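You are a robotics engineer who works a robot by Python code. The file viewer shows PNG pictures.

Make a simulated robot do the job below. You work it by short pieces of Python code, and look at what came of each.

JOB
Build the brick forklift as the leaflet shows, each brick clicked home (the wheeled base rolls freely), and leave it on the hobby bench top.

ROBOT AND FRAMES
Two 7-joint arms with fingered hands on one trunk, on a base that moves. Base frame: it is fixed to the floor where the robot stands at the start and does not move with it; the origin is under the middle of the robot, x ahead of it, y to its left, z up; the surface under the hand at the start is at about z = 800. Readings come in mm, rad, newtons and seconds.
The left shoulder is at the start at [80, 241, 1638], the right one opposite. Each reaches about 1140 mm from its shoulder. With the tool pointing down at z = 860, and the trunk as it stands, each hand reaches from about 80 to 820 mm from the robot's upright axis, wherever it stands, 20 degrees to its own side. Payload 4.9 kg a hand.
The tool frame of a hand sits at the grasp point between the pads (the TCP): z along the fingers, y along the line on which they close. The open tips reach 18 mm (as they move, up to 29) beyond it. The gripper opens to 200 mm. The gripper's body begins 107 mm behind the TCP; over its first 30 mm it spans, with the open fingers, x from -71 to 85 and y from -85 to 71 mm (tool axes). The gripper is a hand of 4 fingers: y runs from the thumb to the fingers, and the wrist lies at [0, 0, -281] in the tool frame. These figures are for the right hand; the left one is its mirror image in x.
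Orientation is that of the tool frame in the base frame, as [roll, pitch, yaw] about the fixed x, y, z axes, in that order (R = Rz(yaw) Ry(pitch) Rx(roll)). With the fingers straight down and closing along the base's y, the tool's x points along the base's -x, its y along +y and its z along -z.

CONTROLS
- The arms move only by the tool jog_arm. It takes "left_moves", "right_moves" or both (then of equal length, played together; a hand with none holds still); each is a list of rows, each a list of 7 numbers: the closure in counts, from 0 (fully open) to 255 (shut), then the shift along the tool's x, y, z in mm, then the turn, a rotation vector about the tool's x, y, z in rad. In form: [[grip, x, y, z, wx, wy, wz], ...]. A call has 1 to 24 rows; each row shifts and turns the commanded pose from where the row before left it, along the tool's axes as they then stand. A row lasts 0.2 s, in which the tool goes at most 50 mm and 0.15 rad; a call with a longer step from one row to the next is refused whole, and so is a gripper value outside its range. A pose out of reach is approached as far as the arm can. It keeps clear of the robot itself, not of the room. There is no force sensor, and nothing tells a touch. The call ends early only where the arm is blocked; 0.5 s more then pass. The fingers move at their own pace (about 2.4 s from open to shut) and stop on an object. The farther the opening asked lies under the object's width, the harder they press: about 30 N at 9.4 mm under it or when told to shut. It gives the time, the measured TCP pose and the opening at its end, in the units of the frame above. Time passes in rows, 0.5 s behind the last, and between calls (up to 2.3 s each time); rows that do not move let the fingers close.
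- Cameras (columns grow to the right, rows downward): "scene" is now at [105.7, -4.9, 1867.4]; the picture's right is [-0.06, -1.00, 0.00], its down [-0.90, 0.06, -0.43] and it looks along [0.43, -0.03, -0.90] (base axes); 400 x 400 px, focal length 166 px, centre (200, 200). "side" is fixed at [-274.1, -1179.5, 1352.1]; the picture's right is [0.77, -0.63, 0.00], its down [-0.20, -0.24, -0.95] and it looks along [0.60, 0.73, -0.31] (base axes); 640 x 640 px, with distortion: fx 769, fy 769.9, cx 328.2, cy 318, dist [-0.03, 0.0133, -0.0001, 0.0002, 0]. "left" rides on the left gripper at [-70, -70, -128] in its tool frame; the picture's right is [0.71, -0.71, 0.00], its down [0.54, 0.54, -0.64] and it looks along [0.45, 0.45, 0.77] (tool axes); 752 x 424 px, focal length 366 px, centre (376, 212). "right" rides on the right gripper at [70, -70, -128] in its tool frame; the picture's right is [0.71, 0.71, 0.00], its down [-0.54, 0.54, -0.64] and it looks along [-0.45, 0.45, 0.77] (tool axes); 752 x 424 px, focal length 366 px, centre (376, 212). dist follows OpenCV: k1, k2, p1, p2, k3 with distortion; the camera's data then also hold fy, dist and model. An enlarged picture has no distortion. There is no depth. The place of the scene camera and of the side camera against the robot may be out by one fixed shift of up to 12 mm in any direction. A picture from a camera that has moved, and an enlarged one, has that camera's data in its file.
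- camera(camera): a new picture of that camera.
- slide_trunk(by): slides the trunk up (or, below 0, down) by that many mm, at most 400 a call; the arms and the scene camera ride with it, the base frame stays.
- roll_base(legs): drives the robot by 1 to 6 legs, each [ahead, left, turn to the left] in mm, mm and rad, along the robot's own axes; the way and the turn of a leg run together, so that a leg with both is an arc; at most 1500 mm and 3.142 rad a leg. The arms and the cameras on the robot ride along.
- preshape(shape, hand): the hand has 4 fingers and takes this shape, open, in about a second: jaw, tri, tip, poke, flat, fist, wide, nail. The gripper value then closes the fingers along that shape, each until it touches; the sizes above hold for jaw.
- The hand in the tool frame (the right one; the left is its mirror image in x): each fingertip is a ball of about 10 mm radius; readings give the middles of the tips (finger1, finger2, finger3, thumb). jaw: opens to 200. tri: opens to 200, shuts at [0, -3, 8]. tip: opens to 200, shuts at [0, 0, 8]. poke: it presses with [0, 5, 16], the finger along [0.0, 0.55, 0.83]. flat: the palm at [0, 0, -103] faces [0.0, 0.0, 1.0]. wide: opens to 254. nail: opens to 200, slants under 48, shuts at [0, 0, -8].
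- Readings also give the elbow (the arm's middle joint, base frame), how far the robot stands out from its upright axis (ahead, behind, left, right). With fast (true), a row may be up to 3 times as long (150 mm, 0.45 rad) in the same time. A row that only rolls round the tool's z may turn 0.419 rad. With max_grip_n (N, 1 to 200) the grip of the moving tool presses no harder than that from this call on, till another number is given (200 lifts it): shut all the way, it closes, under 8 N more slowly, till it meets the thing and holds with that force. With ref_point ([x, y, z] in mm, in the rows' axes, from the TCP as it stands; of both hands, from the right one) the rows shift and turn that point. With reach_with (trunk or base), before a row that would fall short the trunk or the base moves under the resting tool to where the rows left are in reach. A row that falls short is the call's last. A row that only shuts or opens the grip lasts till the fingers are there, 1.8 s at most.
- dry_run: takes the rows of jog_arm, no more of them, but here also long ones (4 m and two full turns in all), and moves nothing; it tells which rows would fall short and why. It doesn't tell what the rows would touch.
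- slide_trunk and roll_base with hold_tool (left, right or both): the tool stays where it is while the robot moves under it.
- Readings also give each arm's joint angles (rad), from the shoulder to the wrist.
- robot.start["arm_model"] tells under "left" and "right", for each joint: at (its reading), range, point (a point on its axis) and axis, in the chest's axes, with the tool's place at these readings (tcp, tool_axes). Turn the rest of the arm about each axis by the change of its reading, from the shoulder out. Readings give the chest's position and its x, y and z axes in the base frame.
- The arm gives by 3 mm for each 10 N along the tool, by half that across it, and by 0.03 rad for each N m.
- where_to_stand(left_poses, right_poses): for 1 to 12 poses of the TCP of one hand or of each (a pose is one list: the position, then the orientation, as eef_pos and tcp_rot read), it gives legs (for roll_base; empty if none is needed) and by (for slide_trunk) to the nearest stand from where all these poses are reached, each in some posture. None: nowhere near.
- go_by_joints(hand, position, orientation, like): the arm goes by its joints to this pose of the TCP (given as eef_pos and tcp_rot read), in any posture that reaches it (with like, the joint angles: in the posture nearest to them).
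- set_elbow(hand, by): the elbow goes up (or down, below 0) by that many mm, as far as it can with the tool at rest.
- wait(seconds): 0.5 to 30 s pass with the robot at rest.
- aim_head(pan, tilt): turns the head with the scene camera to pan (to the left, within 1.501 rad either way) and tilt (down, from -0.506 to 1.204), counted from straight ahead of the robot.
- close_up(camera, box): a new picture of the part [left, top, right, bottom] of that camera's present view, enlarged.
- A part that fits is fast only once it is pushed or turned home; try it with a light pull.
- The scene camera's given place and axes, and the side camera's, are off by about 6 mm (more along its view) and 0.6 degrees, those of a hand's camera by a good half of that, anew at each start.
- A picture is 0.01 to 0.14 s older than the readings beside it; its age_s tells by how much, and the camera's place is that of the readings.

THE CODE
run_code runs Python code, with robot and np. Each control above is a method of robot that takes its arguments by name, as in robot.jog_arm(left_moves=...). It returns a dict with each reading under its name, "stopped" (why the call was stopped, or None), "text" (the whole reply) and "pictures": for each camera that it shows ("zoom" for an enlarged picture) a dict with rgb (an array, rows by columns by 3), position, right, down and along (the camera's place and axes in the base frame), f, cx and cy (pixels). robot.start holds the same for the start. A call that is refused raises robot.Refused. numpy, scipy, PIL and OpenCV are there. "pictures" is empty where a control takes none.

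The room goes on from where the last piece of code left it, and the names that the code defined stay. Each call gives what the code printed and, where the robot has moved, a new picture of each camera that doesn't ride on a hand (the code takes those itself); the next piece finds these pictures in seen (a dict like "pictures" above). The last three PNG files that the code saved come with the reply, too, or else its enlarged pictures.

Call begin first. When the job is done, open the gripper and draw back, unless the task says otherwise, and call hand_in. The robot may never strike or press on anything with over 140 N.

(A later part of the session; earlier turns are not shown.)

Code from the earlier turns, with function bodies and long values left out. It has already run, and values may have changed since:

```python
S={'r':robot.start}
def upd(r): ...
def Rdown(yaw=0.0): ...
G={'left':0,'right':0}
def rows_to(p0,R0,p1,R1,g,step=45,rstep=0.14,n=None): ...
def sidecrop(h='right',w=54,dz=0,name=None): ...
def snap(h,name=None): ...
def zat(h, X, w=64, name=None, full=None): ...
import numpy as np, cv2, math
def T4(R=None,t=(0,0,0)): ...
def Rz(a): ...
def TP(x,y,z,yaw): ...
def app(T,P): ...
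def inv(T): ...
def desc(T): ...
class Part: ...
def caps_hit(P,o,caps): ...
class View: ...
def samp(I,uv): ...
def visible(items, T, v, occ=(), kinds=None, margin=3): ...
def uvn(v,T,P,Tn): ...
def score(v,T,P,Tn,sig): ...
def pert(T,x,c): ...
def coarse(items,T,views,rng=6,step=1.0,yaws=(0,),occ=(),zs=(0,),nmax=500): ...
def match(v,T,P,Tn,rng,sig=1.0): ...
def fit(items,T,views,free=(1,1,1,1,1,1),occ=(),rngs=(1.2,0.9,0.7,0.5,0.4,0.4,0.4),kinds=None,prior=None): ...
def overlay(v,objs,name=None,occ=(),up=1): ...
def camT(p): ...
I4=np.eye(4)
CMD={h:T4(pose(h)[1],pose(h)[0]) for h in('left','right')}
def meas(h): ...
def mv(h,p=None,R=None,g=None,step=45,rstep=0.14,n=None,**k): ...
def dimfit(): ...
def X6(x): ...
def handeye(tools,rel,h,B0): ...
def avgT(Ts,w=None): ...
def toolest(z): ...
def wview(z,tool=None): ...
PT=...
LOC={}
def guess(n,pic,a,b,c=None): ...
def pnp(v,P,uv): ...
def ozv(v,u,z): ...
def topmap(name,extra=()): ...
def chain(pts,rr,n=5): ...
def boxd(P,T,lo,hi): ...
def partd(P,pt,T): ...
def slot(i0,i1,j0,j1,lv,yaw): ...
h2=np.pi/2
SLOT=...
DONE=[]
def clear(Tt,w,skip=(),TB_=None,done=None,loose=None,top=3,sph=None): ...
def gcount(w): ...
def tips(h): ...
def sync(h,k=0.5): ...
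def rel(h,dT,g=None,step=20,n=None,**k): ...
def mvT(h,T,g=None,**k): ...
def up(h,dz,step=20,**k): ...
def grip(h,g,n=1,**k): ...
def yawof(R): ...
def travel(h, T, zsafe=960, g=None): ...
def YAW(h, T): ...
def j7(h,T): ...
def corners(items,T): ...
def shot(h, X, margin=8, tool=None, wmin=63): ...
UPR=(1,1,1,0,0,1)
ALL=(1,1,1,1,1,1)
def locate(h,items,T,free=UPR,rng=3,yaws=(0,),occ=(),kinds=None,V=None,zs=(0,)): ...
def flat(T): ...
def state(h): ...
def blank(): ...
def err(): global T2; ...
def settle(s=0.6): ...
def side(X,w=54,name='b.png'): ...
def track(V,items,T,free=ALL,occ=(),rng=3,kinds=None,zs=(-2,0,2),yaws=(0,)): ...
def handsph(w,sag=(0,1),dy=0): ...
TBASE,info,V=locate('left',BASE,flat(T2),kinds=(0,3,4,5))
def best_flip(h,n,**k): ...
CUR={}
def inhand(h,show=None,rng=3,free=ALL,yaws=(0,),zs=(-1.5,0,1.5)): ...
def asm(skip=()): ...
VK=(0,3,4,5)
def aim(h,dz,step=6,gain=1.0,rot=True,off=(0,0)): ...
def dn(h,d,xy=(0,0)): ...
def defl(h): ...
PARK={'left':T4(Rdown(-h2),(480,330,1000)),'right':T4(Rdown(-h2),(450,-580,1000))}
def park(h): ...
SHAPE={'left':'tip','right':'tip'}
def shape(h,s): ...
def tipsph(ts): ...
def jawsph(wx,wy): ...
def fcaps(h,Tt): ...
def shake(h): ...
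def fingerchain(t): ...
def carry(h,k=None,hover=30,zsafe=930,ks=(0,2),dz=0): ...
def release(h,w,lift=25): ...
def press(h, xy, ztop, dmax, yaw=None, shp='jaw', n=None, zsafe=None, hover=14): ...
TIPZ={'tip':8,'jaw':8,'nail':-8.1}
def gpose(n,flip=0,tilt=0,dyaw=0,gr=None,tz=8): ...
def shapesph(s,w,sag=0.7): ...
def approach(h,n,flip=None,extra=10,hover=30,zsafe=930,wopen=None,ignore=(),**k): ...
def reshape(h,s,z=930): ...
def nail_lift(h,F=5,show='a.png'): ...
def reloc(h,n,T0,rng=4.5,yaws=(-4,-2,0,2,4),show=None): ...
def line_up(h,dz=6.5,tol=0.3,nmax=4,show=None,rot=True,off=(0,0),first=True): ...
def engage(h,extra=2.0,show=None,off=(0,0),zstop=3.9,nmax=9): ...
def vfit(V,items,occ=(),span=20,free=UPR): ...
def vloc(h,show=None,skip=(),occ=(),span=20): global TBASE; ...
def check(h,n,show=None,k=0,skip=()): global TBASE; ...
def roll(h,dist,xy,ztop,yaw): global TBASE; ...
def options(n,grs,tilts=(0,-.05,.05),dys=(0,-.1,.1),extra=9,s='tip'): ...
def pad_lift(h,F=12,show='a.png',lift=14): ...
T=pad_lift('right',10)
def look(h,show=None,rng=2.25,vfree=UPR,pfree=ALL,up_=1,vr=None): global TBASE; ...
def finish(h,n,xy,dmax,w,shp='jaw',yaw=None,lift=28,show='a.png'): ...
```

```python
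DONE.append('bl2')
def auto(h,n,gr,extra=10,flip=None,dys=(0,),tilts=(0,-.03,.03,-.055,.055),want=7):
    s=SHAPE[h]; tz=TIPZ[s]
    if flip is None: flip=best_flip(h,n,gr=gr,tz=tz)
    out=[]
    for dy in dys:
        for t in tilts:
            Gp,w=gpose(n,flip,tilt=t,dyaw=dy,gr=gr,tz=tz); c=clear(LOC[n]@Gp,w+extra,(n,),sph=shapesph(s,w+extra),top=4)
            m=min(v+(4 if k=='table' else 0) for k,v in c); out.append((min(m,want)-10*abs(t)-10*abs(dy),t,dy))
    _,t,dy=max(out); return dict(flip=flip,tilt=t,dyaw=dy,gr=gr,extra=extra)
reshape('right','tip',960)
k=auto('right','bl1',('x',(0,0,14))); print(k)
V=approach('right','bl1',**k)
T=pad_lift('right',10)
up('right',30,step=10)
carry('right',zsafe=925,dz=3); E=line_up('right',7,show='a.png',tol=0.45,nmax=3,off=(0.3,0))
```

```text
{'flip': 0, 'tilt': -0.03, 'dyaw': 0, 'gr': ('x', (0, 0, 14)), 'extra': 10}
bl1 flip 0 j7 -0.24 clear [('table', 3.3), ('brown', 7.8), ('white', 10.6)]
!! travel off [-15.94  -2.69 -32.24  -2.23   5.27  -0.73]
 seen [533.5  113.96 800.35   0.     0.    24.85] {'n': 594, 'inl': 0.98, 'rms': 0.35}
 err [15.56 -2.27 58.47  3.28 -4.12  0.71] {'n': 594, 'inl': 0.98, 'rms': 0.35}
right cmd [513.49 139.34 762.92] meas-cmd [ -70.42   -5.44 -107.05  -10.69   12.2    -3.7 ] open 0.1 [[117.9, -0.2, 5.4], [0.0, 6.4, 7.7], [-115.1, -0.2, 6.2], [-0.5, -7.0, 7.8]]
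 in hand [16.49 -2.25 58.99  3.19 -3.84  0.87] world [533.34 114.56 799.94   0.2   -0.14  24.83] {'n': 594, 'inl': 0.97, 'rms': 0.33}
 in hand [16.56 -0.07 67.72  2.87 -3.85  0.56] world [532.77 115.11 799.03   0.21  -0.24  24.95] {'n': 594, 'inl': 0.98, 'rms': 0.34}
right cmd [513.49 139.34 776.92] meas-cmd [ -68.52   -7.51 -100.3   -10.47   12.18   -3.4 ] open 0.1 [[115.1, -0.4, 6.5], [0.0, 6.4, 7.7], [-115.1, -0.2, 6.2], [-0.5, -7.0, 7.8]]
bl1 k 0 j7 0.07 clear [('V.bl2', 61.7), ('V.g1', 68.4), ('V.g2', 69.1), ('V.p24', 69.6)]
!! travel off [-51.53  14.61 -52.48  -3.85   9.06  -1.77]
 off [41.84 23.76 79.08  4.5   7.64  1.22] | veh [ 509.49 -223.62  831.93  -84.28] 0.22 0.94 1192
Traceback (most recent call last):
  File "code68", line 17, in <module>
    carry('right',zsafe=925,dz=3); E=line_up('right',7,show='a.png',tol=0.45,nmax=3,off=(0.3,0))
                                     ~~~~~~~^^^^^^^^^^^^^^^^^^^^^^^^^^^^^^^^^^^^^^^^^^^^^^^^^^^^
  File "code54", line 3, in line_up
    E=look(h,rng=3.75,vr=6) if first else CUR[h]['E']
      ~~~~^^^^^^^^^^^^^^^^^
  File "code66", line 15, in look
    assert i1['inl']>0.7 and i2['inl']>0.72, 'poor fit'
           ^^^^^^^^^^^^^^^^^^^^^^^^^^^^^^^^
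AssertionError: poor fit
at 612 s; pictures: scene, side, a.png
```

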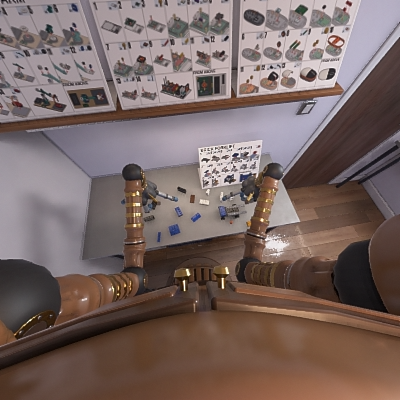

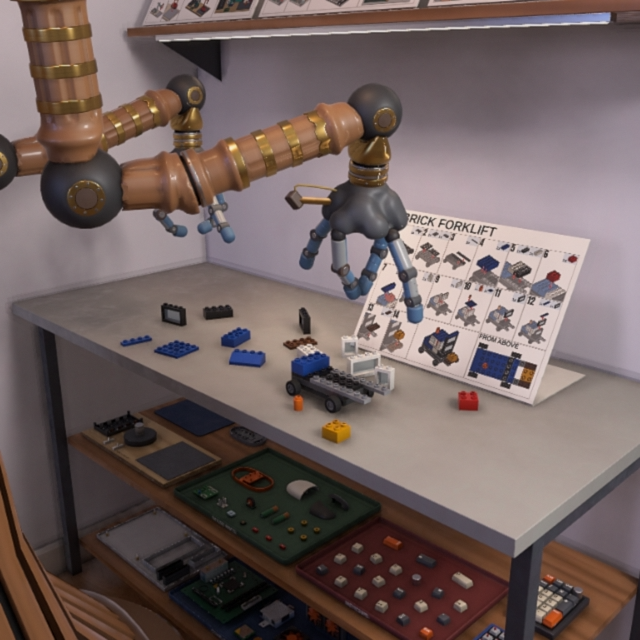

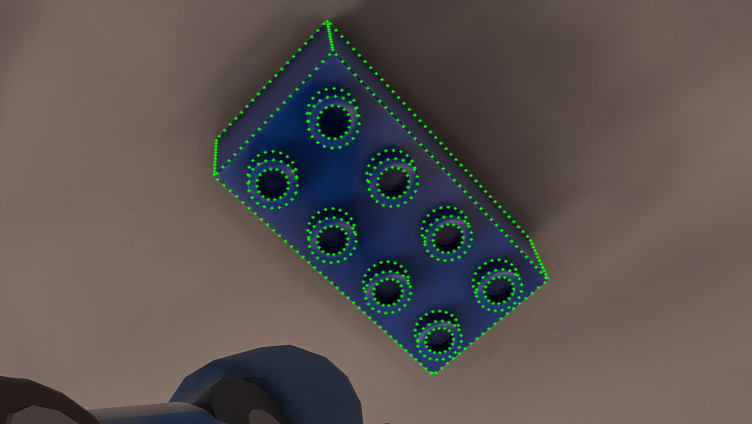

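```python
def jog(h,rows,**k):
    r=None
    for i in range(0,len(rows),24):
        r=upd(robot.jog_arm(**{h+'_moves':rows[i:i+24]},**k))
        bad=[l for l in r['text'].split('\n') if any(w in l for w in('short','blocked','clear of','touch'))]
        if r.get('stopped') or bad:
            print(bad); CMD[h]=meas(h); raise RuntimeError('move ended early')
    return r
def travel(h,T,zsafe=960,g=None):
    C=CMD[h].copy(); z=max(zsafe,T[2,3]); rows=[]
    if g is not None: G[h]=g
    y0=YAW(h,C); y1=YAW(h,T); pts=[]
    if C[2,3]<zsafe-1: C2=C.copy(); C2[2,3]=zsafe; pts.append(C2)
    A=pts[-1] if pts else C; B=T.copy(); B[2,3]=z
    if abs(y1-y0)>2.0: pts.append(T4(Rdown((y0+y1)/2),(A[:3,3]+B[:3,3])/2))
    pts.append(B)
    if z>T[2,3]+0.01: pts.append(T)
    for Q in pts:
        rows+=rows_to(C[:3,3],C[:3,:3],Q[:3,3],Q[:3,:3],G[h],35,0.12); C=Q
    r=jog(h,rows); CMD[h]=T.copy()
    e=desc(inv(CMD[h])@meas(h))
    if np.abs(e[:3]).max()>6 or np.abs(e[3:]).max()>1.5: CMD[h]=meas(h); print(r['text']); raise RuntimeError('travel off %s'%e)
    sync(h); return r
for h in CMD: CMD[h]=meas(h)
PARK['left']=T4(Rdown(-h2),(480,520,1000)); PARK['right']=T4(Rdown(-h2),(450,-600,1000))
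park('left'); grip('right',gcount(74),2); settle(); state('right'); print(S['r']['right_joint angles'],S['r']['chest position'])
V=approach('right','bl1',**auto('right','bl1',('x',(0,0,14))))
T=pad_lift('right',10)
```

```text
right cmd [ 524.4 -277.9 1008.5] meas-cmd [ 0.84  0.54  1.05  0.   -0.06 -0.01] open 73.9 [[145.0, -0.1, -12.7], [0.5, 46.5, 7.8], [-144.3, -0.2, -11.0], [0.0, -45.9, 8.0]]
[1.548, -0.147, -1.215, 1.943, 0.094, -1.869, -0.445] [4.3, 0.7, 1638.1]
bl1 flip 0 j7 -0.23 clear [('table', 3.3), ('brown', 6.8), ('white', 12.3)]
 seen [534.01 114.82 799.87   0.     0.    24.89] {'n': 528, 'inl': 0.95, 'rms': 0.29}
 err [0.36 0.04 0.66 0.17 0.2  0.19] {'n': 579, 'inl': 0.97, 'rms': 0.34}
right cmd [531.69 114.37 821.26] meas-cmd [-1.79  0.74 -1.18  0.   -0.26  0.1 ] open 60.1 [[115.9, 0.5, 5.9], [0.1, 39.1, 7.8], [-116.7, 0.1, 5.8], [0.1, -37.3, 7.1]]
 in hand [ 0.29  0.68  0.03 -0.24  0.29  0.08] world [533.72 114.54 800.9    0.09  -0.41  25.01] {'n': 547, 'inl': 0.96, 'rms': 0.32}
 in hand [ 0.31  0.66  0.   -0.23  0.29  0.11] world [533.81 114.86 814.28   0.14  -0.37  24.99] {'n': 547, 'inl': 0.96, 'rms': 0.33}
right cmd [531.69 114.37 835.26] meas-cmd [-1.86  0.92 -0.68  0.   -0.26  0.1 ] open 60.1 [[115.9, 0.5, 5.9], [0.1, 39.1, 7.8], [-116.7, 0.1, 5.8], [0.1, -37.3, 7.1]]
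at 632 s; pictures: scene, side, a.png
```

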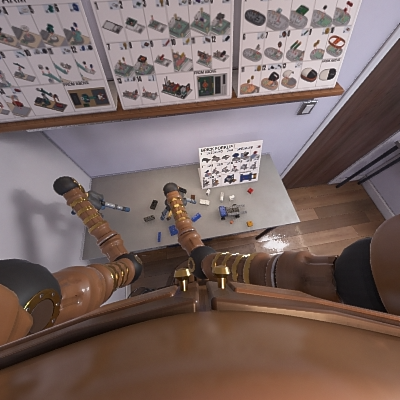

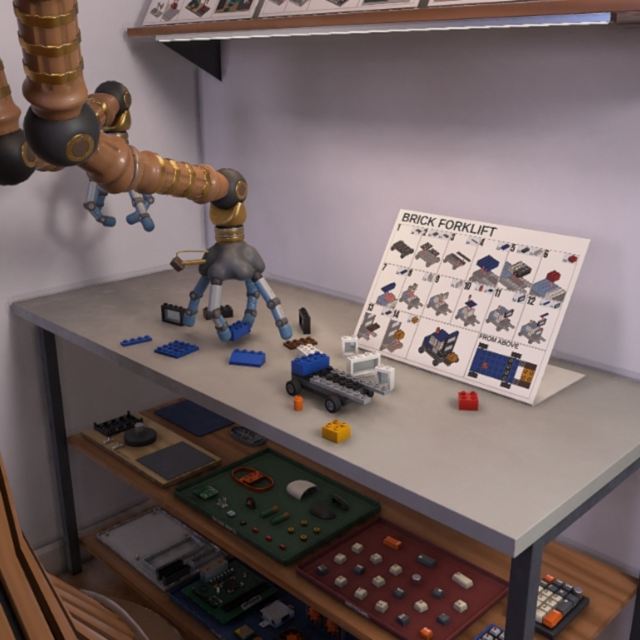

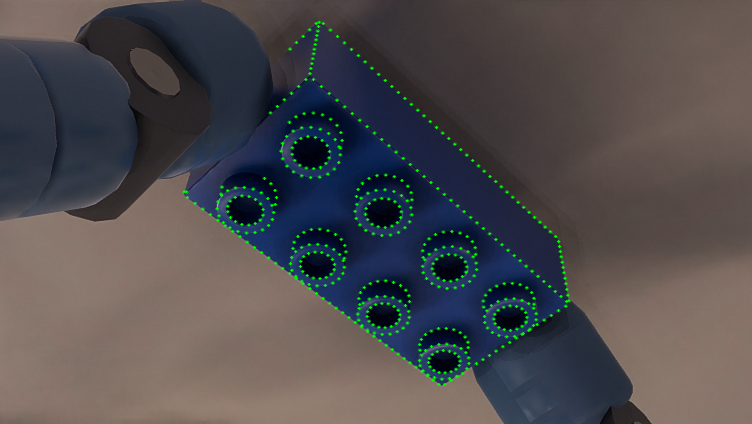

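```python
def place(h,away=(0,0),hover=30,zsafe=925,extra=4,k=None,ks=(0,2),gap=2.0,show='a.png',dz=7):
    aw=np.array(away,float)
    carry(h,k=k,hover=hover,zsafe=zsafe,ks=ks,dz=3)
    look(h,rng=3.75,vr=6); aim(h,hover-2,off=gap*aw); E=look(h)
    if np.abs(desc(E)[:2]-gap*aw).max()>1.0: aim(h,hover-2,off=gap*aw); look(h)
    if aw.any(): aim(h,dz+1,off=gap*aw,step=4); look(h)
    line_up(h,dz,tol=0.45,nmax=3,off=0.3*aw,first=False,show=show)
    return engage(h,extra,show,off=0.3*aw)
up('right',30,step=10)
E=place('right',(1,0)); state('right'); side(TBASE[:3,3]+[0,0,10]);
```

```text
bl1 k 0 j7 0.02 clear [('V.g2', 7.4), ('V.p34', 7.5), ('V.bl2', 7.7), ('V.g1', 7.9)]
 off [ 1.44  0.75 29.32 -0.26 -0.26 -0.05] | veh [ 510.15 -222.9   832.35  -84.36] 0.97 0.94 1505
 off [ 1.92 -0.13 28.27 -0.25  0.08 -0.08] | veh [ 508.99 -223.96  832.16  -84.34] 0.95 0.93 1520
 off [ 0.37 -0.44  9.93  0.08  0.05 -0.09] | veh [ 509.74 -223.78  831.64  -84.37] 0.91 0.94 1578
 off [ 0.44  0.43  6.79  0.14  0.01 -0.08] | veh [ 510.5  -223.56  832.34  -84.34] 0.91 0.94 1573
 off [ 1.03  0.49  5.96  0.14 -0.01 -0.1 ] | veh [ 509.4  -223.97  832.59  -84.34] 0.9 0.95 1580
 off [ 0.93 -0.38  5.38  0.08 -0.02 -0.08] | veh [ 509.39 -223.1   831.86  -84.33] 0.91 0.95 1600
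 off [-0.13  0.15  5.45  0.13  0.08 -0.1 ] | veh [ 510.35 -222.35  831.96  -84.39] 0.9 0.94 1579
 off [ 0.1   0.06  3.88  0.   -0.08  0.08] | veh [ 509.75 -222.12  832.49  -84.54] 0.91 0.94 1583
 off [0.07 0.1  3.09 0.09 1.29 0.1 ] | veh [ 509.1  -223.    832.    -84.49] 0.91 0.95 1594
right cmd [ 507.1  -207.68  858.76] meas-cmd [-1.19 -0.31 -3.11 -0.1   0.02  0.25] open 59.8 [[115.9, 0.5, 5.9], [0.1, 39.9, 8.2], [-116.2, -0.2, 6.1], [0.1, -37.3, 7.1]]
at 647 s; pictures: scene, side, a.png, b.png
```

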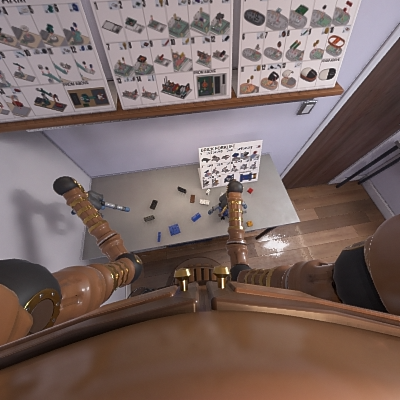

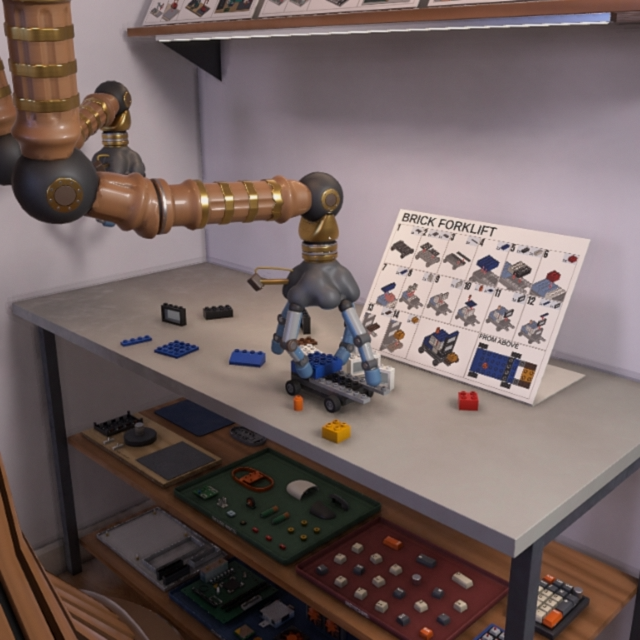

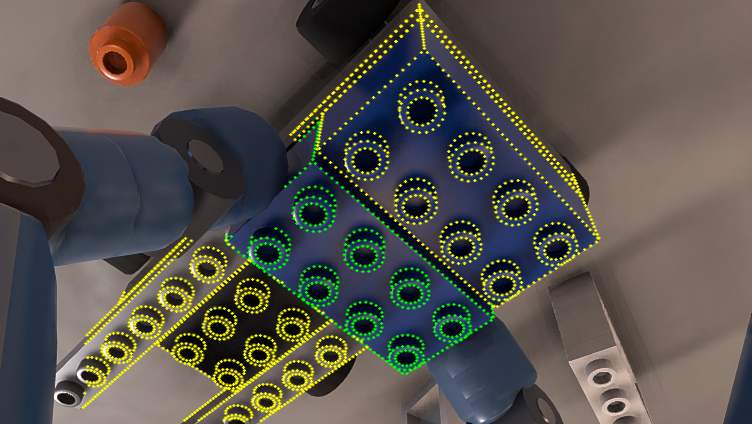

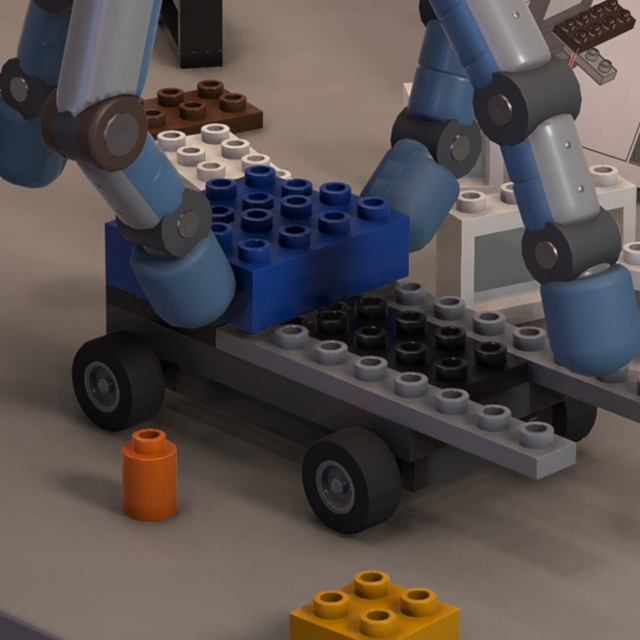

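```python
E=finish('right','bl1',(-18,0),15,74); DONE.append('bl1')
options('white',[('y',(x,0,15)) for x in(0,6,12)]+[('x',(0,0,14))],dys=(0,))
options('black',[('x',(0,0,14))],dys=(0,)); options('slope',[('y',(4,0,13))],dys=(0,)); options('red',[('x',(0,0,15.8)),('y',(0,0,15.8))],dys=(0,));options('red',[('x',(0,0,15.8))],dys=(0,),tilts=(0,),s='jaw')
```

```text
check bl1 [0.06 0.05 3.08 0.08 1.27 0.01] | veh [ 509.64 -221.98  832.01  -84.51] 0.96 0.94 1750
 press aim [ 0.05 -0.74 12.49] {'n': 852, 'inl': 0.9, 'rms': 0.43}
 sank 3.9 defl 11.1 [ -0.08   0.74 -11.49   0.22  -0.11   0.06]
 defl 15.1
 check bl1 [-0.03  0.27 -0.37  0.1   0.28  0.08] | veh [ 509.08 -218.68  832.51  -84.57] 0.98 0.9 1068
white tip ('y', (0, 0, 15)) (-0.3, 'wheel', 0, 0) best [(-0.3, 'wheel', 0, 0), (-0.4, 'wheel', 0.05, 0)]
white tip ('y', (6, 0, 15)) (0.5, 'wheel', 0, 0) best [(0.6, 'wheel', 0.05, 0), (0.5, 'wheel', 0, 0)]
white tip ('y', (12, 0, 15)) (2.4, 'wheel', 0, 0) best [(2.5, 'wheel', 0.05, 0), (2.4, 'wheel', 0, 0)]
white tip ('x', (0, 0, 14)) (-15.7, 'leaf', 0, 0) best [(-11.2, 'leaf', -0.05, 0), (-15.7, 'leaf', 0, 0)]
black tip ('x', (0, 0, 14)) (15.2, 'k2', 0, 0) best [(16.1, 'k2', -0.05, 0), (15.2, 'k2', 0, 0)]
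slope tip ('y', (4, 0, 13)) (28.1, 'brown', 0, 0) best [(28.1, 'brown', 0, 0), (-0.2, 'table', 0.05, 0)]
red tip ('x', (0, 0, 15.8)) (-23.5, 'leaf', 0, 0) best [(-19.2, 'leaf', -0.05, 0), (-23.5, 'leaf', 0, 0)]
red tip ('y', (0, 0, 15.8)) (-3.2, 'V.g2', 0, 0) best [(-1.5, 'V.g2', -0.05, 0), (-2.8, 'V.g2', 0.05, 0)]
red jaw ('x', (0, 0, 15.8)) (39.5, 'leaf', 0, 0) best [(39.5, 'leaf', 0, 0)]
at 674 s; pictures: scene, side, a.png
```

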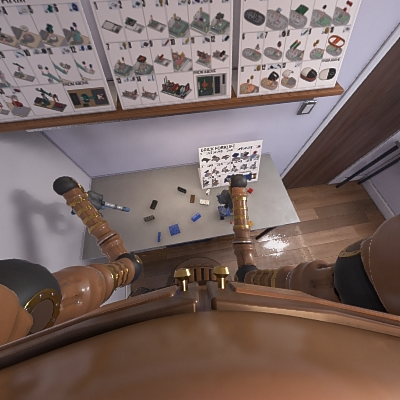

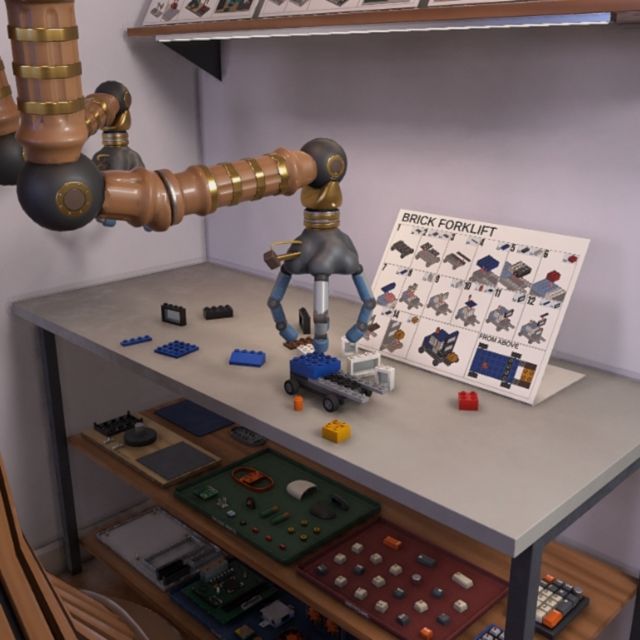

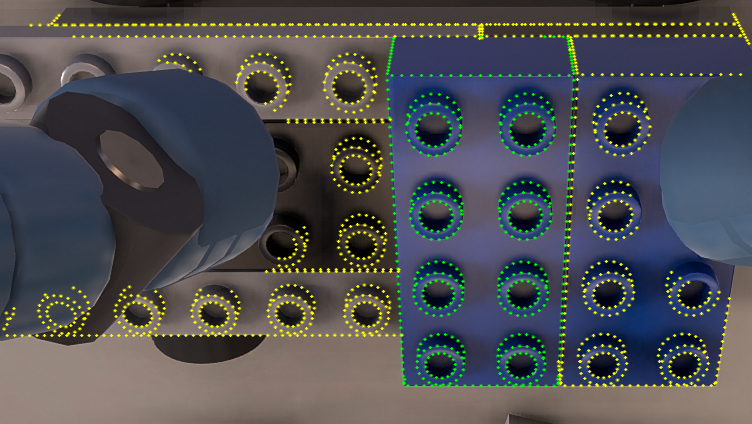

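```python
def drag(h,n,path,load=3.0):
    # path: list of (x,y,yaw_deg) for the part
    reshape(h,'jaw',950); top=PT[n].h+4.2
    Ls=[T4(Rdown(np.pi/4+k*h2),(0,0,top+19.5)) for k in range(4)]
    Te=TP(path[-1][0],path[-1][1],800,np.radians(path[-1][2]))
    L=min(Ls,key=lambda L:abs(j7(h,LOC[n]@L))+abs(j7(h,Te@L)))
    print(clear(LOC[n]@L,0,(n,),sph=jawsph(8,8)))
    travel(h,T4(None,(0,0,25))@LOC[n]@L,930,g=gcount(60)); settle()
    it=[(PT[n],I4)]; T,info,V=locate(h,it,LOC[n],rng=4.5,zs=(-1.5,0,1.5)); print(desc(T),info); assert info['inl']>0.75
    grip(h,gcount(8),2); rel(h,inv(V.tool)@T4(None,(0,0,2))@T@L,step=6); settle(); up(h,-2-load,step=1.5); settle(); print('load',round(defl(h),1))
    Tp=TP(T[0,3],T[1,3],800,math.atan2(T[1,0],T[0,0])); rows=[]; C=CMD[h].copy()
    for x,y,a in path:
        Tn=TP(x,y,800,np.radians(a)); C2=Tn@inv(Tp)@C; rows+=rows_to(C[:3,3],C[:3,:3],C2[:3,3],C2[:3,:3],G[h],5,0.04); C=C2; Tp=Tn
    jog(h,rows); CMD[h]=C; settle(); up(h,load+3,step=1.5); up(h,40,step=10); grip(h,gcount(90),2); settle()
    reloc(h,n,Tp,rng=12,yaws=range(-15,16,3),show='a.png')
drag('right','white',[(553,-60,79),(553,-20,84)])
```

```text
[('wb', 30.9), ('V.bl2', 54.7), ('brown', 54.7)]
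[591.47 -64.78 799.71   0.     0.    77.04] {'n': 380, 'inl': 0.96, 'rms': 0.4}
load 3.3
  white lies [562.11 -18.99 801.     0.     0.    91.7 ] {'n': 518, 'inl': 0.94, 'rms': 0.37}
at 691 s; pictures: scene, side, a.png
```

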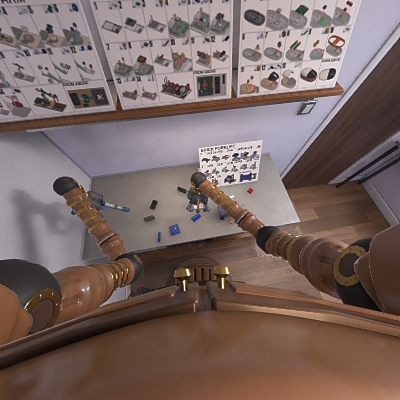

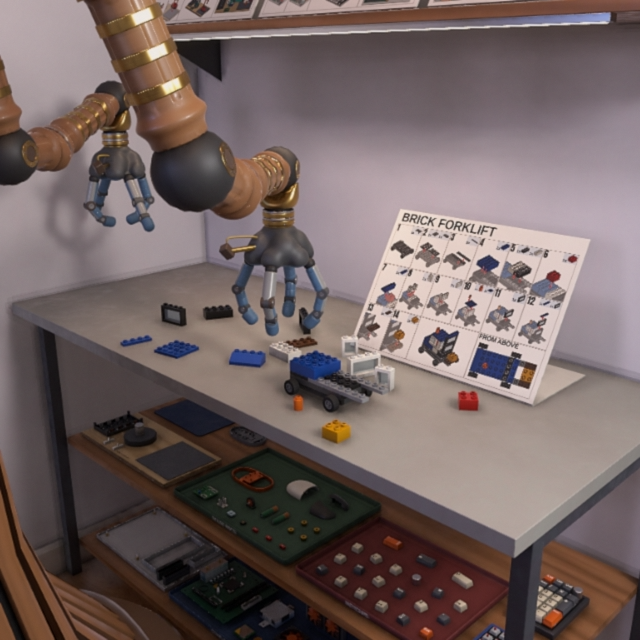

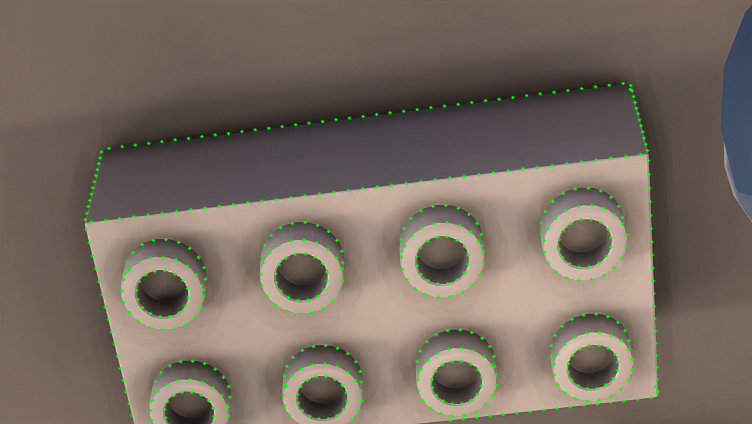

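```python
reshape('right','tip',950)
k=auto('right','white',('x',(0,0,14))); print(k)
V=approach('right','white',**k)
T=pad_lift('right',10); assert T[2,3]>808
up('right',30,step=10)
E=place('right',(1,0)); state('right'); side(TBASE[:3,3]+[0,0,10]);
```

```text
{'flip': 0, 'tilt': 0, 'dyaw': 0, 'gr': ('x', (0, 0, 14)), 'extra': 10}
white flip 0 j7 1.17 clear [('table', 7.0), ('brown', 22.8), ('slope', 25.2)]
 seen [562.61 -18.92 800.38   0.     0.    91.66] {'n': 555, 'inl': 0.97, 'rms': 0.26}
 err [ 0.34  0.5  -0.17  0.39  0.04  0.42] {'n': 584, 'inl': 0.95, 'rms': 0.27}
right cmd [562.56 -20.54 820.01] meas-cmd [ 1.24  0.78 -1.99 -0.27  0.02 -0.37] open 58.7 [[115.3, 0.0, 6.3], [-0.8, 39.1, 8.1], [-116.9, 0.0, 6.0], [0.0, -38.1, 8.3]]
 in hand [ 0.27  0.64 -0.79 -0.1  -0.05  0.27] world [562.19 -17.91 800.6   -0.09  -0.48  91.89] {'n': 561, 'inl': 0.94, 'rms': 0.26}
 in hand [ 0.3   0.6  -0.85 -0.06 -0.05  0.31] world [561.76 -19.   814.04  -0.06  -0.41  91.8 ] {'n': 561, 'inl': 0.95, 'rms': 0.26}
right cmd [562.56 -20.54 834.01] meas-cmd [ 0.35  0.45 -0.79 -0.27  0.02 -0.37] open 58.7 [[115.3, 0.0, 6.3], [-0.8, 39.1, 8.1], [-115.2, 0.1, 5.8], [0.0, -38.1, 8.3]]
white k 0 j7 0.09 clear [('V.g2', 6.5), ('V.g1', 6.7), ('V.bl1', 8.1), ('base', 11.6)]
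 off [-0.47  1.89 31.64 -0.05  0.02  0.36] | veh [ 509.42 -218.57  831.65  -84.56] 0.93 0.94 1555
 off [ 1.56 -0.47 27.99 -0.08 -0.01 -0.14] | veh [ 508.54 -218.82  832.08  -84.58] 0.92 0.94 1607
 off [ 2.02 -0.19  8.2  -1.02 -0.07 -0.14] | veh [ 509.97 -218.36  831.35  -84.61] 0.89 0.96 1686
 off [-0.15  0.05  7.04 -0.02  0.07  0.33] | veh [ 509.   -219.22  832.09  -84.56] 0.89 0.96 1704
 off [ 1.25 -0.17  5.54  0.14  0.08  0.32] | veh [ 509.18 -219.38  832.5   -84.54] 0.9 0.95 1698
 off [ 1.    0.03  5.76  0.17 -0.01  0.34] | veh [ 509.17 -219.41  832.49  -84.54] 0.9 0.96 1706
 off [ 0.91 -0.76  5.51  0.06  0.06  0.33] | veh [ 509.7  -218.6   831.94  -84.53] 0.9 0.95 1710
 off [-0.21 -0.47  5.89  0.12  0.09  0.33] | veh [ 508.88 -217.84  832.66  -84.54] 0.9 0.95 1718
 off [ 0.24  0.03  4.16  1.23 -0.06 -0.32] | veh [ 509.28 -217.96  831.83  -84.42] 0.89 0.96 1732
 off [0.04 0.04 3.59 1.05 0.05 0.03] | veh [ 509.91 -218.35  831.82  -84.38] 0.88 0.96 1727
 off [0.07 0.07 3.21 0.71 0.12 0.04] | veh [ 509.52 -217.82  832.95  -84.42] 0.88 0.95 1728
right cmd [ 510.36 -234.08  856.43] meas-cmd [-0.24  0.32 -6.26  0.12  0.02 -0.35] open 58.0 [[115.3, 0.0, 6.3], [1.1, 38.1, 7.7], [-115.2, 0.1, 5.8], [0.0, -38.0, 7.7]]
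at 723 s; pictures: scene, side, a.png, b.png
```

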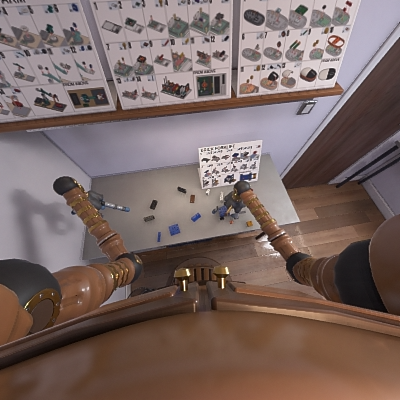

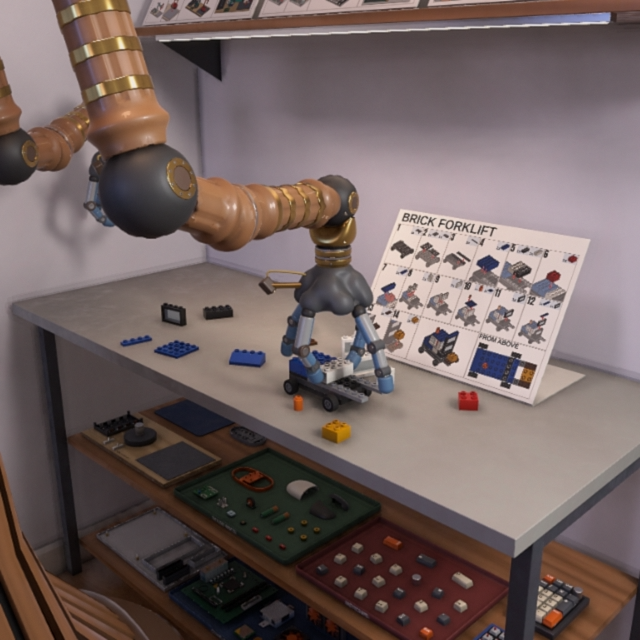

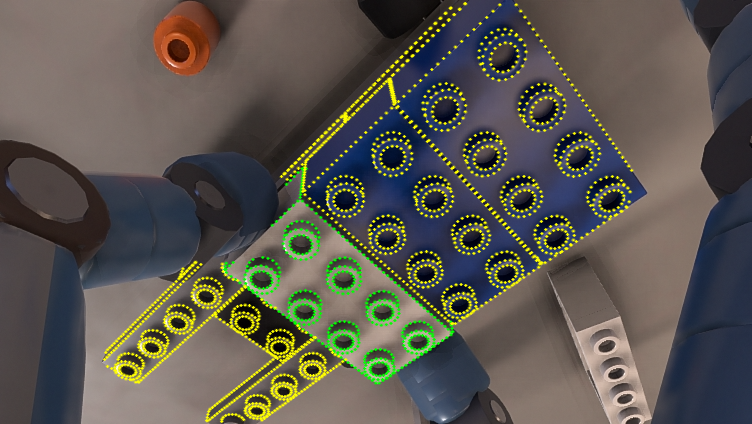

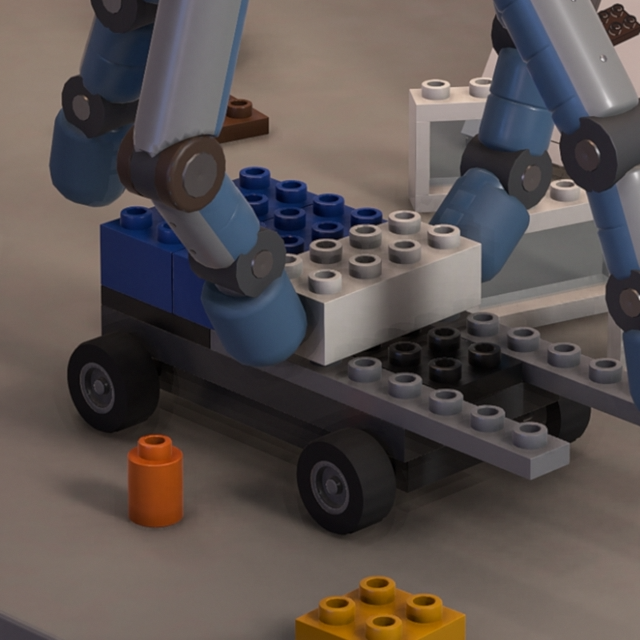

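```python
E=finish('right','white',(16,0),16,74); DONE.append('white')
roll('right',-70,(-16,0),29.8,np.pi/4)
park('right'); reshape('left','tip')
k=auto('left','black',('x',(0,0,14))); print(k)
V=approach('left','black',**k)
T=pad_lift('left',10); assert T[2,3]>808
```

```text
check white [ 0.04 -0.01  3.28  0.74  0.13  0.02] | veh [ 509.68 -216.02  832.34  -84.02] 0.95 0.94 1688
 press aim [-0.25  0.35 13.56] {'n': 823, 'inl': 0.96, 'rms': 0.34}
 sank 2.1 defl 13.9 [  0.34  -0.3  -14.21  -0.43   0.34  -0.29]
 defl 15.8
 check white [-0.14  0.    0.1   0.01  0.11  0.01] | veh [ 509.71 -217.77  832.32  -84.15] 0.95 0.92 1127
veh [ 502.19 -146.79  832.15    0.      0.    -84.07] {'n': 1383, 'inl': 0.9, 'rms': 0.38}
{'flip': 0, 'tilt': 0, 'dyaw': 0, 'gr': ('x', (0, 0, 14)), 'extra': 10}
black flip 0 j7 -0.41 clear [('table', 7.0), ('k2', 14.8), ('roof', 93.7)]
 seen [594.73 285.99 800.56   0.     0.   -18.71] {'n': 545, 'inl': 0.91, 'rms': 0.43}
 err [0.36 0.4  0.48 0.01 0.12 0.18] {'n': 584, 'inl': 0.9, 'rms': 0.45}
left cmd [595.37 286.44 821.79] meas-cmd [ 0.04 -0.41 -0.41 -0.11 -0.27 -0.01] open 60.6 [[-116.1, -0.4, 6.1], [0.2, 38.9, 8.4], [118.0, 0.9, 6.7], [-0.3, -38.9, 8.0]]
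 in hand [ 0.64  0.92  0.26 -0.43 -0.11  0.44] world [595.67 287.19 800.96  -0.23  -0.45 -18.85] {'n': 560, 'inl': 0.91, 'rms': 0.48}
 in hand [ 0.56  0.88  0.15 -0.36 -0.02  0.38] world [594.67 287.67 815.38  -0.13  -0.33 -18.77] {'n': 560, 'inl': 0.89, 'rms': 0.47}
left cmd [595.37 286.44 835.79] meas-cmd [ 0.01 -2.08 -0.91 -0.11 -0.27 -0.01] open 60.6 [[-116.1, -0.4, 6.1], [0.2, 38.9, 8.4], [116.3, -0.2, 6.0], [-0.3, -38.9, 8.0]]
at 787 s; pictures: scene, side, a.png
```

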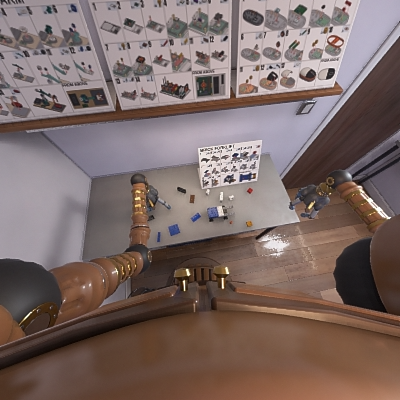

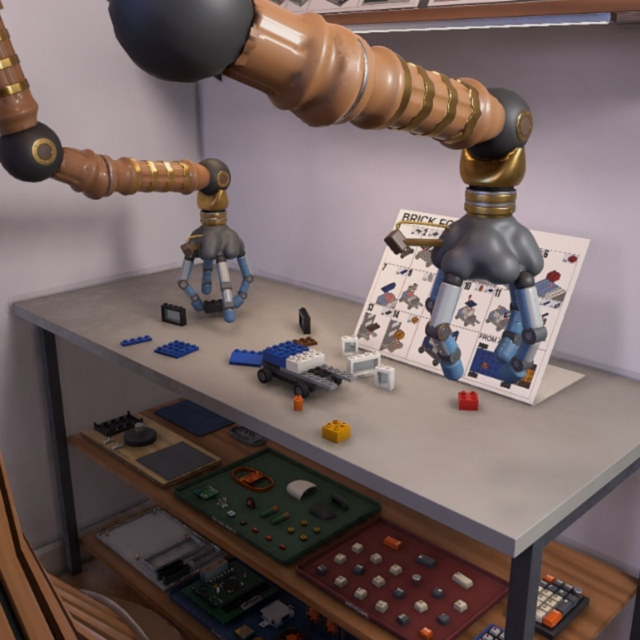

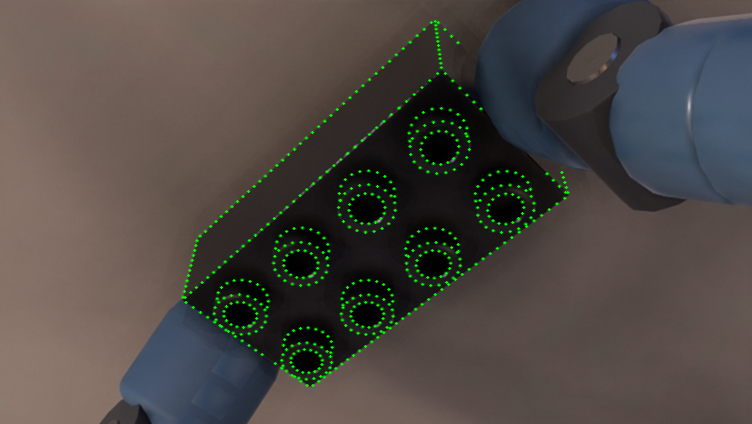

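```python
up('left',30,step=10)
E=place('left',(1,0),extra=2.5); state('left')
E=finish('left','black',(44,0),17,74); side(TBASE[:3,3]+[0,0,10]);
```

```text
black k 0 j7 0.91 clear [('V.bl2', -8.0), ('V.p34', 5.3), ('V.g2', 6.8), ('V.white', 7.5)]
 off [-0.6  -1.85 31.73 -0.2   0.2   0.36] | veh [ 502.14 -146.15  833.02  -84.45] 0.89 0.9 1690
 off [ 1.59 -0.27 27.75 -0.23  0.18  0.36] | veh [ 501.72 -146.86  832.48  -84.45] 0.87 0.91 1689
 off [ 2.88  1.83  9.37  0.14  0.4  -0.1 ] | veh [ 502.47 -147.71  833.34  -84.41] 0.86 0.91 1668
 off [-0.6   0.23  5.36 -0.07 -0.19 -0.06] | veh [ 501.66 -146.4   834.18  -84.68] 0.85 0.92 1687
 off [-0.14  0.26  6.82  0.   -2.44 -0.04] | veh [ 501.93 -148.27  833.84  -84.83] 0.87 0.92 1716
 off [-0.52  0.19  6.35 -0.11 -0.34 -0.02] | veh [ 502.03 -148.61  832.51  -84.81] 0.86 0.91 1725
 off [-0.6   0.25  5.96 -0.08 -0.12 -0.07] | veh [ 502.07 -150.18  832.3   -84.81] 0.87 0.92 1717
 off [-0.58 -0.67  4.77 -0.11  0.91 -0.04] | veh [ 501.96 -149.48  832.88  -84.74] 0.87 0.92 1695
 off [-0.57 -0.7   4.47 -0.12  2.18 -0.  ] | veh [ 501.57 -150.52  833.21  -84.79] 0.88 0.93 1702
 off [-0.23  0.15  3.36 -0.12 -1.39  0.03] | veh [ 502.03 -151.3   832.23  -84.88] 0.86 0.92 1717
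 off [-0.22  0.11  3.25 -0.12 -1.24 -0.02] | veh [ 502.69 -151.95  832.43  -84.81] 0.86 0.92 1692
left cmd [ 505.97 -198.08  859.93] meas-cmd [-1.52  0.78 -2.16  0.17 -0.08  0.04] open 60.7 [[-116.1, -0.4, 6.1], [0.2, 38.9, 8.4], [120.0, -0.3, 4.1], [0.4, -38.2, 8.3]]
 check black [-0.11 -0.01  3.34 -0.26 -1.28 -0.01] | veh [ 502.2  -152.91  832.4   -84.9 ] 0.86 0.92 1799
 press aim [ 0.95 -0.32 10.94] {'n': 681, 'inl': 0.9, 'rms': 0.42}
 sank 4.9 defl 12.1 [ -2.48   4.23 -12.62  -0.51  -0.21   0.06]
 defl 15.2
 check black [-0.21 -0.44  0.5  -0.4   0.54 -0.01] | veh [ 503.12 -157.78  831.83  -84.5 ] 0.92 0.88 910
at 831 s; pictures: scene, side, a.png, b.png
```

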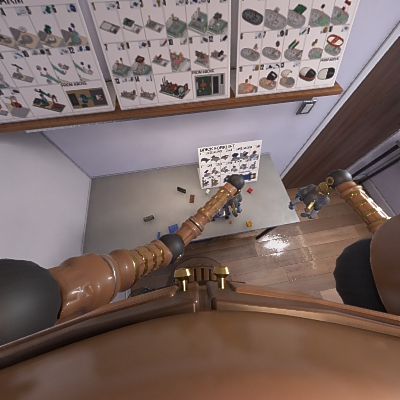

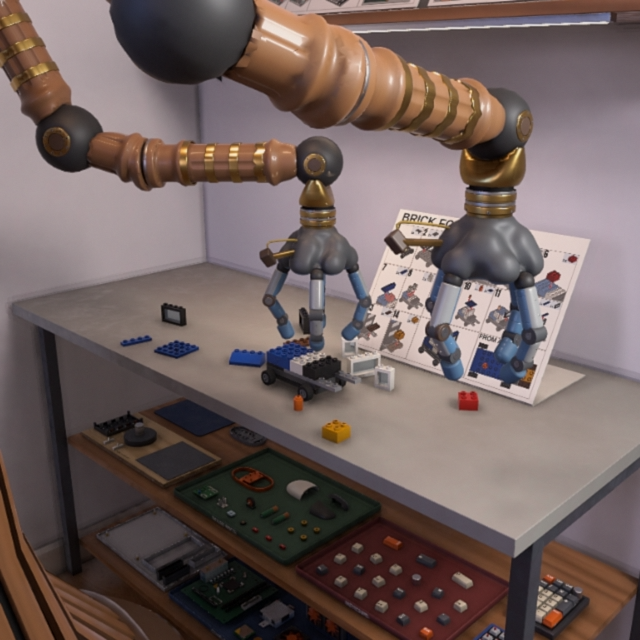

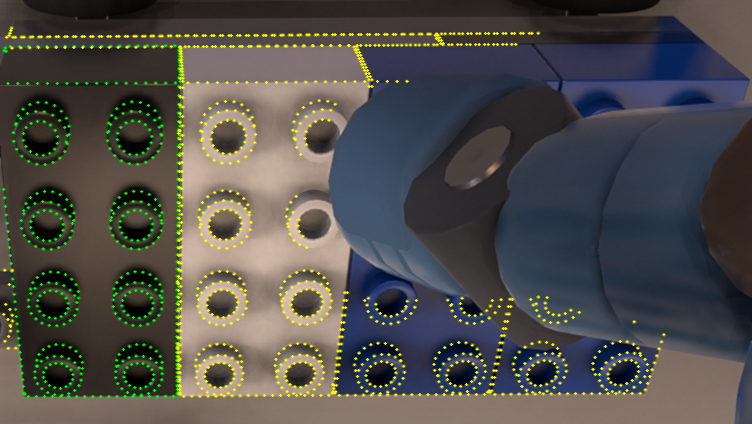

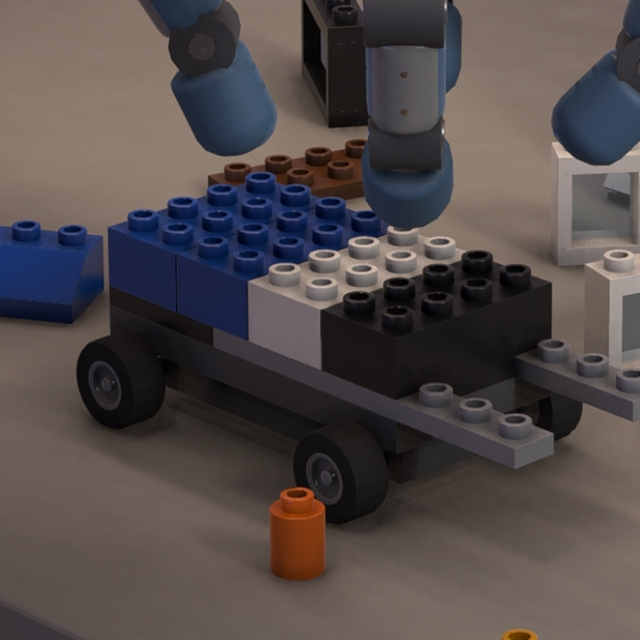

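```python
DONE.append('black')
def seat(h,names,show=None):
    # heights of placed parts, sideways place fixed by the studs
    global TBASE
    V=shot(h,corners(asm(),TBASE),margin=6); TBASE,info=vfit(V,asm()); Tb,info=fit(asm(),TBASE,[V],ALL,kinds=VK); out=[]
    for n in names:
        it=[(PT[n],I4)]; T0=Tb@SLOT[n]; occ=[(p,Tb@L) for p,L in asm((n,))]
        Vn=shot(h,corners(it,T0),margin=4,tool=V.tool)
        if len(visible(it,T0,Vn,occ,(0,3,4))[0])<40: out.append((n,'hidden')); continue
        T,i1=fit(it,T0,[Vn],(0,0,1,1,1,0) if PT[n].nx*PT[n].ny>1 else (0,0,1,0,0,0),occ,kinds=(0,1,3,4,5),rngs=(1.2,1,.8,.6,.5,.4,.4))
        dz=(app(inv(Tb),corners(it,T))-corners(it,SLOT[n]))[:,2]; out.append((n,round(float(dz.min()),2),round(float(dz.max()),2),i1['inl']))
    print(' seat',out,'| veh',desc(Tb),info['inl'])
    if show: overlay(V,[(asm(),Tb)],show)
def carry(h,k=None,hover=30,zsafe=930,ks=(0,2),dz=0,allow=-2):
    c=CUR[h]; n=c['n']
    if k is None: k=min((abs(j7(h,TBASE@SLOT[n]@TP(0,0,0,k_*h2)@inv(c['H']))),k_) for k_ in ks)[1]
    c['slot']=SLOT[n]@TP(0,0,0,k*h2); c['k']=k; Tt=flat(TBASE)@c['slot']@inv(c['H'])
    cl=clear(T4(None,(0,0,dz))@Tt,0,(n,),top=3,sph=tipsph(tips(h)))
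    print(n,'k',k,'j7',round(j7(h,Tt),2),'clear',cl); assert cl[0][1]>allow
    travel(h,T4(None,(0,0,hover))@Tt,zsafe); settle()
park('left')
travel('right',TBASE@T4(Rdown(-np.pi/4),(10,0,110)),940,g=0); settle()
seat('right',['bl2','bl1','white','black','g1','g2'],'a.png')
options('red',[('x',(0,0,15.8)),('y',(0,0,15.8))],dys=(0,))
```

```text
seat [('bl2', -0.01, 0.11, 0.94), ('bl1', -0.1, -0.04, 0.98), ('white', 0.01, 0.07, 0.96), ('black', -0.29, -0.08, 0.87), ('g1', -0.32, 0.23, 0.99), ('g2', -0.35, 0.3, 0.99)] | veh [ 502.64 -157.18  832.4     0.06    0.08  -84.12] 0.96
red tip ('x', (0, 0, 15.8)) (-23.5, 'leaf', 0, 0) best [(-19.2, 'leaf', -0.05, 0), (-23.5, 'leaf', 0, 0)]
red tip ('y', (0, 0, 15.8)) (1.2, 'leaf', 0, 0) best [(2.4, 'leaf', 0.05, 0), (1.2, 'leaf', 0, 0)]
at 840 s; pictures: scene, side, a.png
```

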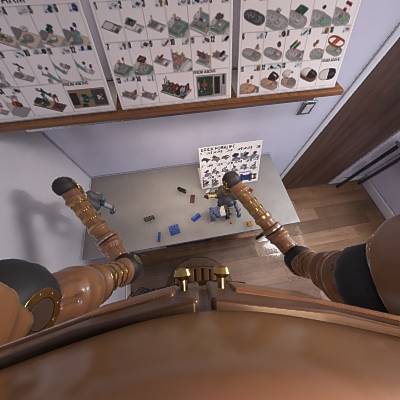

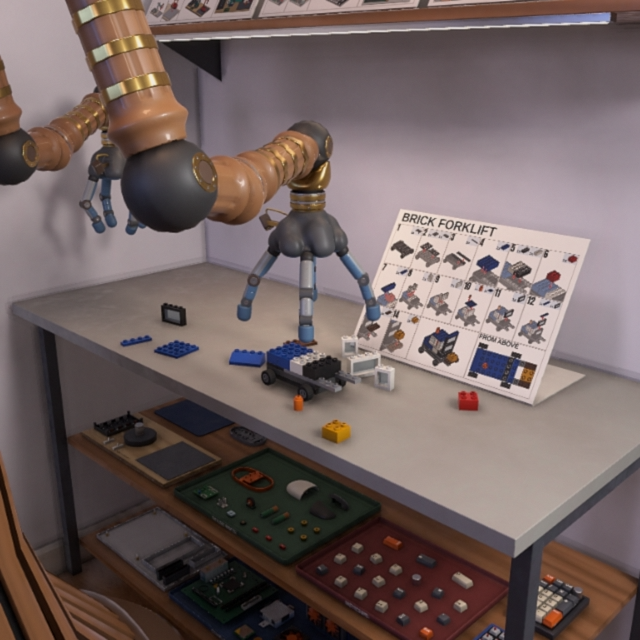

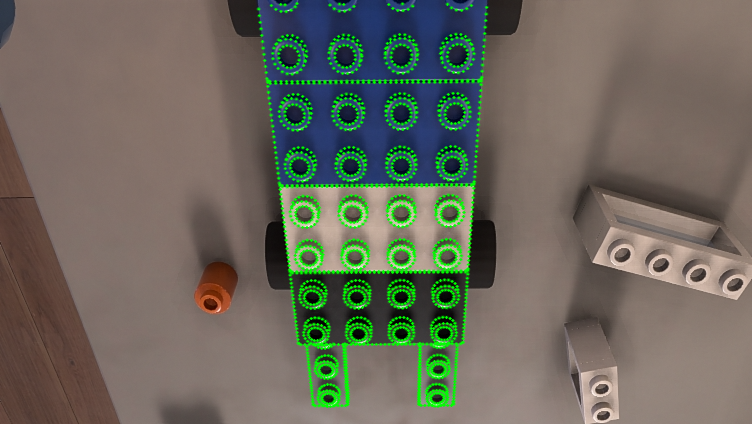

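```python
V=approach('right','red',gr=('x',(0,0,15)),extra=12)
T=pad_lift('right',10); assert T[2,3]>808
up('right',40,step=10)
E=place('right',(0,0),extra=4,zsafe=940,ks=(0,1,2,3),hover=20)
E=finish('right','red',(-16,0),12,44); DONE.append('red'); seat('right',['red']); side(TBASE[:3,3]+[0,0,20]);
```

```text
red flip 1 j7 -0.48 clear [('leaf', 38.1), ('wa', 75.6), ('V.g2', 102.4)]
 seen [ 665.8  -401.93  799.18    0.      0.    136.16] {'n': 231, 'inl': 0.87, 'rms': 0.58}
 err [-0.08 -0.09  0.01  0.48  0.07  0.07] {'n': 312, 'inl': 0.92, 'rms': 0.61}
right cmd [ 666.65 -403.47  822.98] meas-cmd [ 0.56 -1.99  0.96 -0.04 -0.05  0.34] open 27.6 [[23.5, 0.0, 7.9], [0.1, 22.8, 7.7], [-23.2, 0.2, 7.9], [0.4, -22.7, 7.8]]
 in hand [ 0.02  0.23 -1.29  0.25  0.5  -0.21] world [ 665.8  -401.87  801.2    -0.43    0.23  136.17] {'n': 268, 'inl': 0.86, 'rms': 0.57}
 in hand [-0.12  0.36 -1.05  0.19  0.34 -0.31] world [ 665.15 -402.06  815.32   -0.29    0.26  136.29] {'n': 266, 'inl': 0.88, 'rms': 0.56}
right cmd [ 666.65 -403.47  836.98] meas-cmd [-1.42 -2.31  0.26 -0.04 -0.05  0.34] open 27.6 [[23.5, 0.0, 7.9], [0.1, 22.8, 7.7], [-23.2, 0.2, 7.9], [0.4, -22.7, 7.8]]
red k 3 j7 -0.14 clear [('V.bl2', 3.1), ('V.bl1', 3.2), ('V.white', 3.4)]
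 off [-0.22 -0.44 18.88  0.14 -1.37  0.04] | veh [ 502.93 -157.33  832.12  -84.21] 0.93 0.92 733
 off [-0.44  0.59 18.63  0.51  0.6  -0.56] | veh [ 502.79 -156.84  833.13  -84.21] 0.94 0.92 754
 off [-1.05 -0.32  7.61 -0.88  0.14 -0.09] | veh [ 503.54 -156.25  831.92  -84.2 ] 0.93 0.93 658
 off [-0.    0.07  6.55 -0.04 -0.03 -0.09] | veh [ 502.62 -156.25  832.38  -84.15] 0.93 0.92 665
 off [ 0.11  0.06  4.82 -0.21  0.36 -0.03] | veh [ 503.75 -157.42  832.37  -84.12] 0.93 0.93 666
 off [ 0.68  0.02  4.19 -0.19  0.35  0.  ] | veh [ 503.43 -156.42  832.14  -84.13] 0.92 0.92 680
 off [ 0.19  0.2   3.01 -0.24  0.41 -0.06] | veh [ 502.85 -156.49  832.43  -84.19] 0.93 0.92 674
 off [ 0.22  0.2   2.42 -0.05  0.62 -0.04] | veh [ 502.74 -157.22  832.08  -84.17] 0.9 0.93 668
 check red [ 0.16  0.26  2.31 -0.13  0.64 -0.04] | veh [ 503.17 -157.07  832.29  -84.08] 0.92 0.9 1008
 press aim [-1.64 -1.22 11.65] {'n': 1027, 'inl': 0.93, 'rms': 0.39}
 sank 0.9 defl 11.1 [ 1.02  0.71 -9.49 -0.29 -0.05  0.14]
 check red [-0.12  0.11 -0.04  0.09  0.46  0.12] | veh [ 502.88 -154.36  831.67  -84.14] 0.96 0.95 1218
 seat [('red', -0.02, 0.05, 0.96)] | veh [ 502.83 -154.25  831.74   -0.02    0.23  -84.07] 0.94
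at 887 s; pictures: scene, side, a.png, b.png
```

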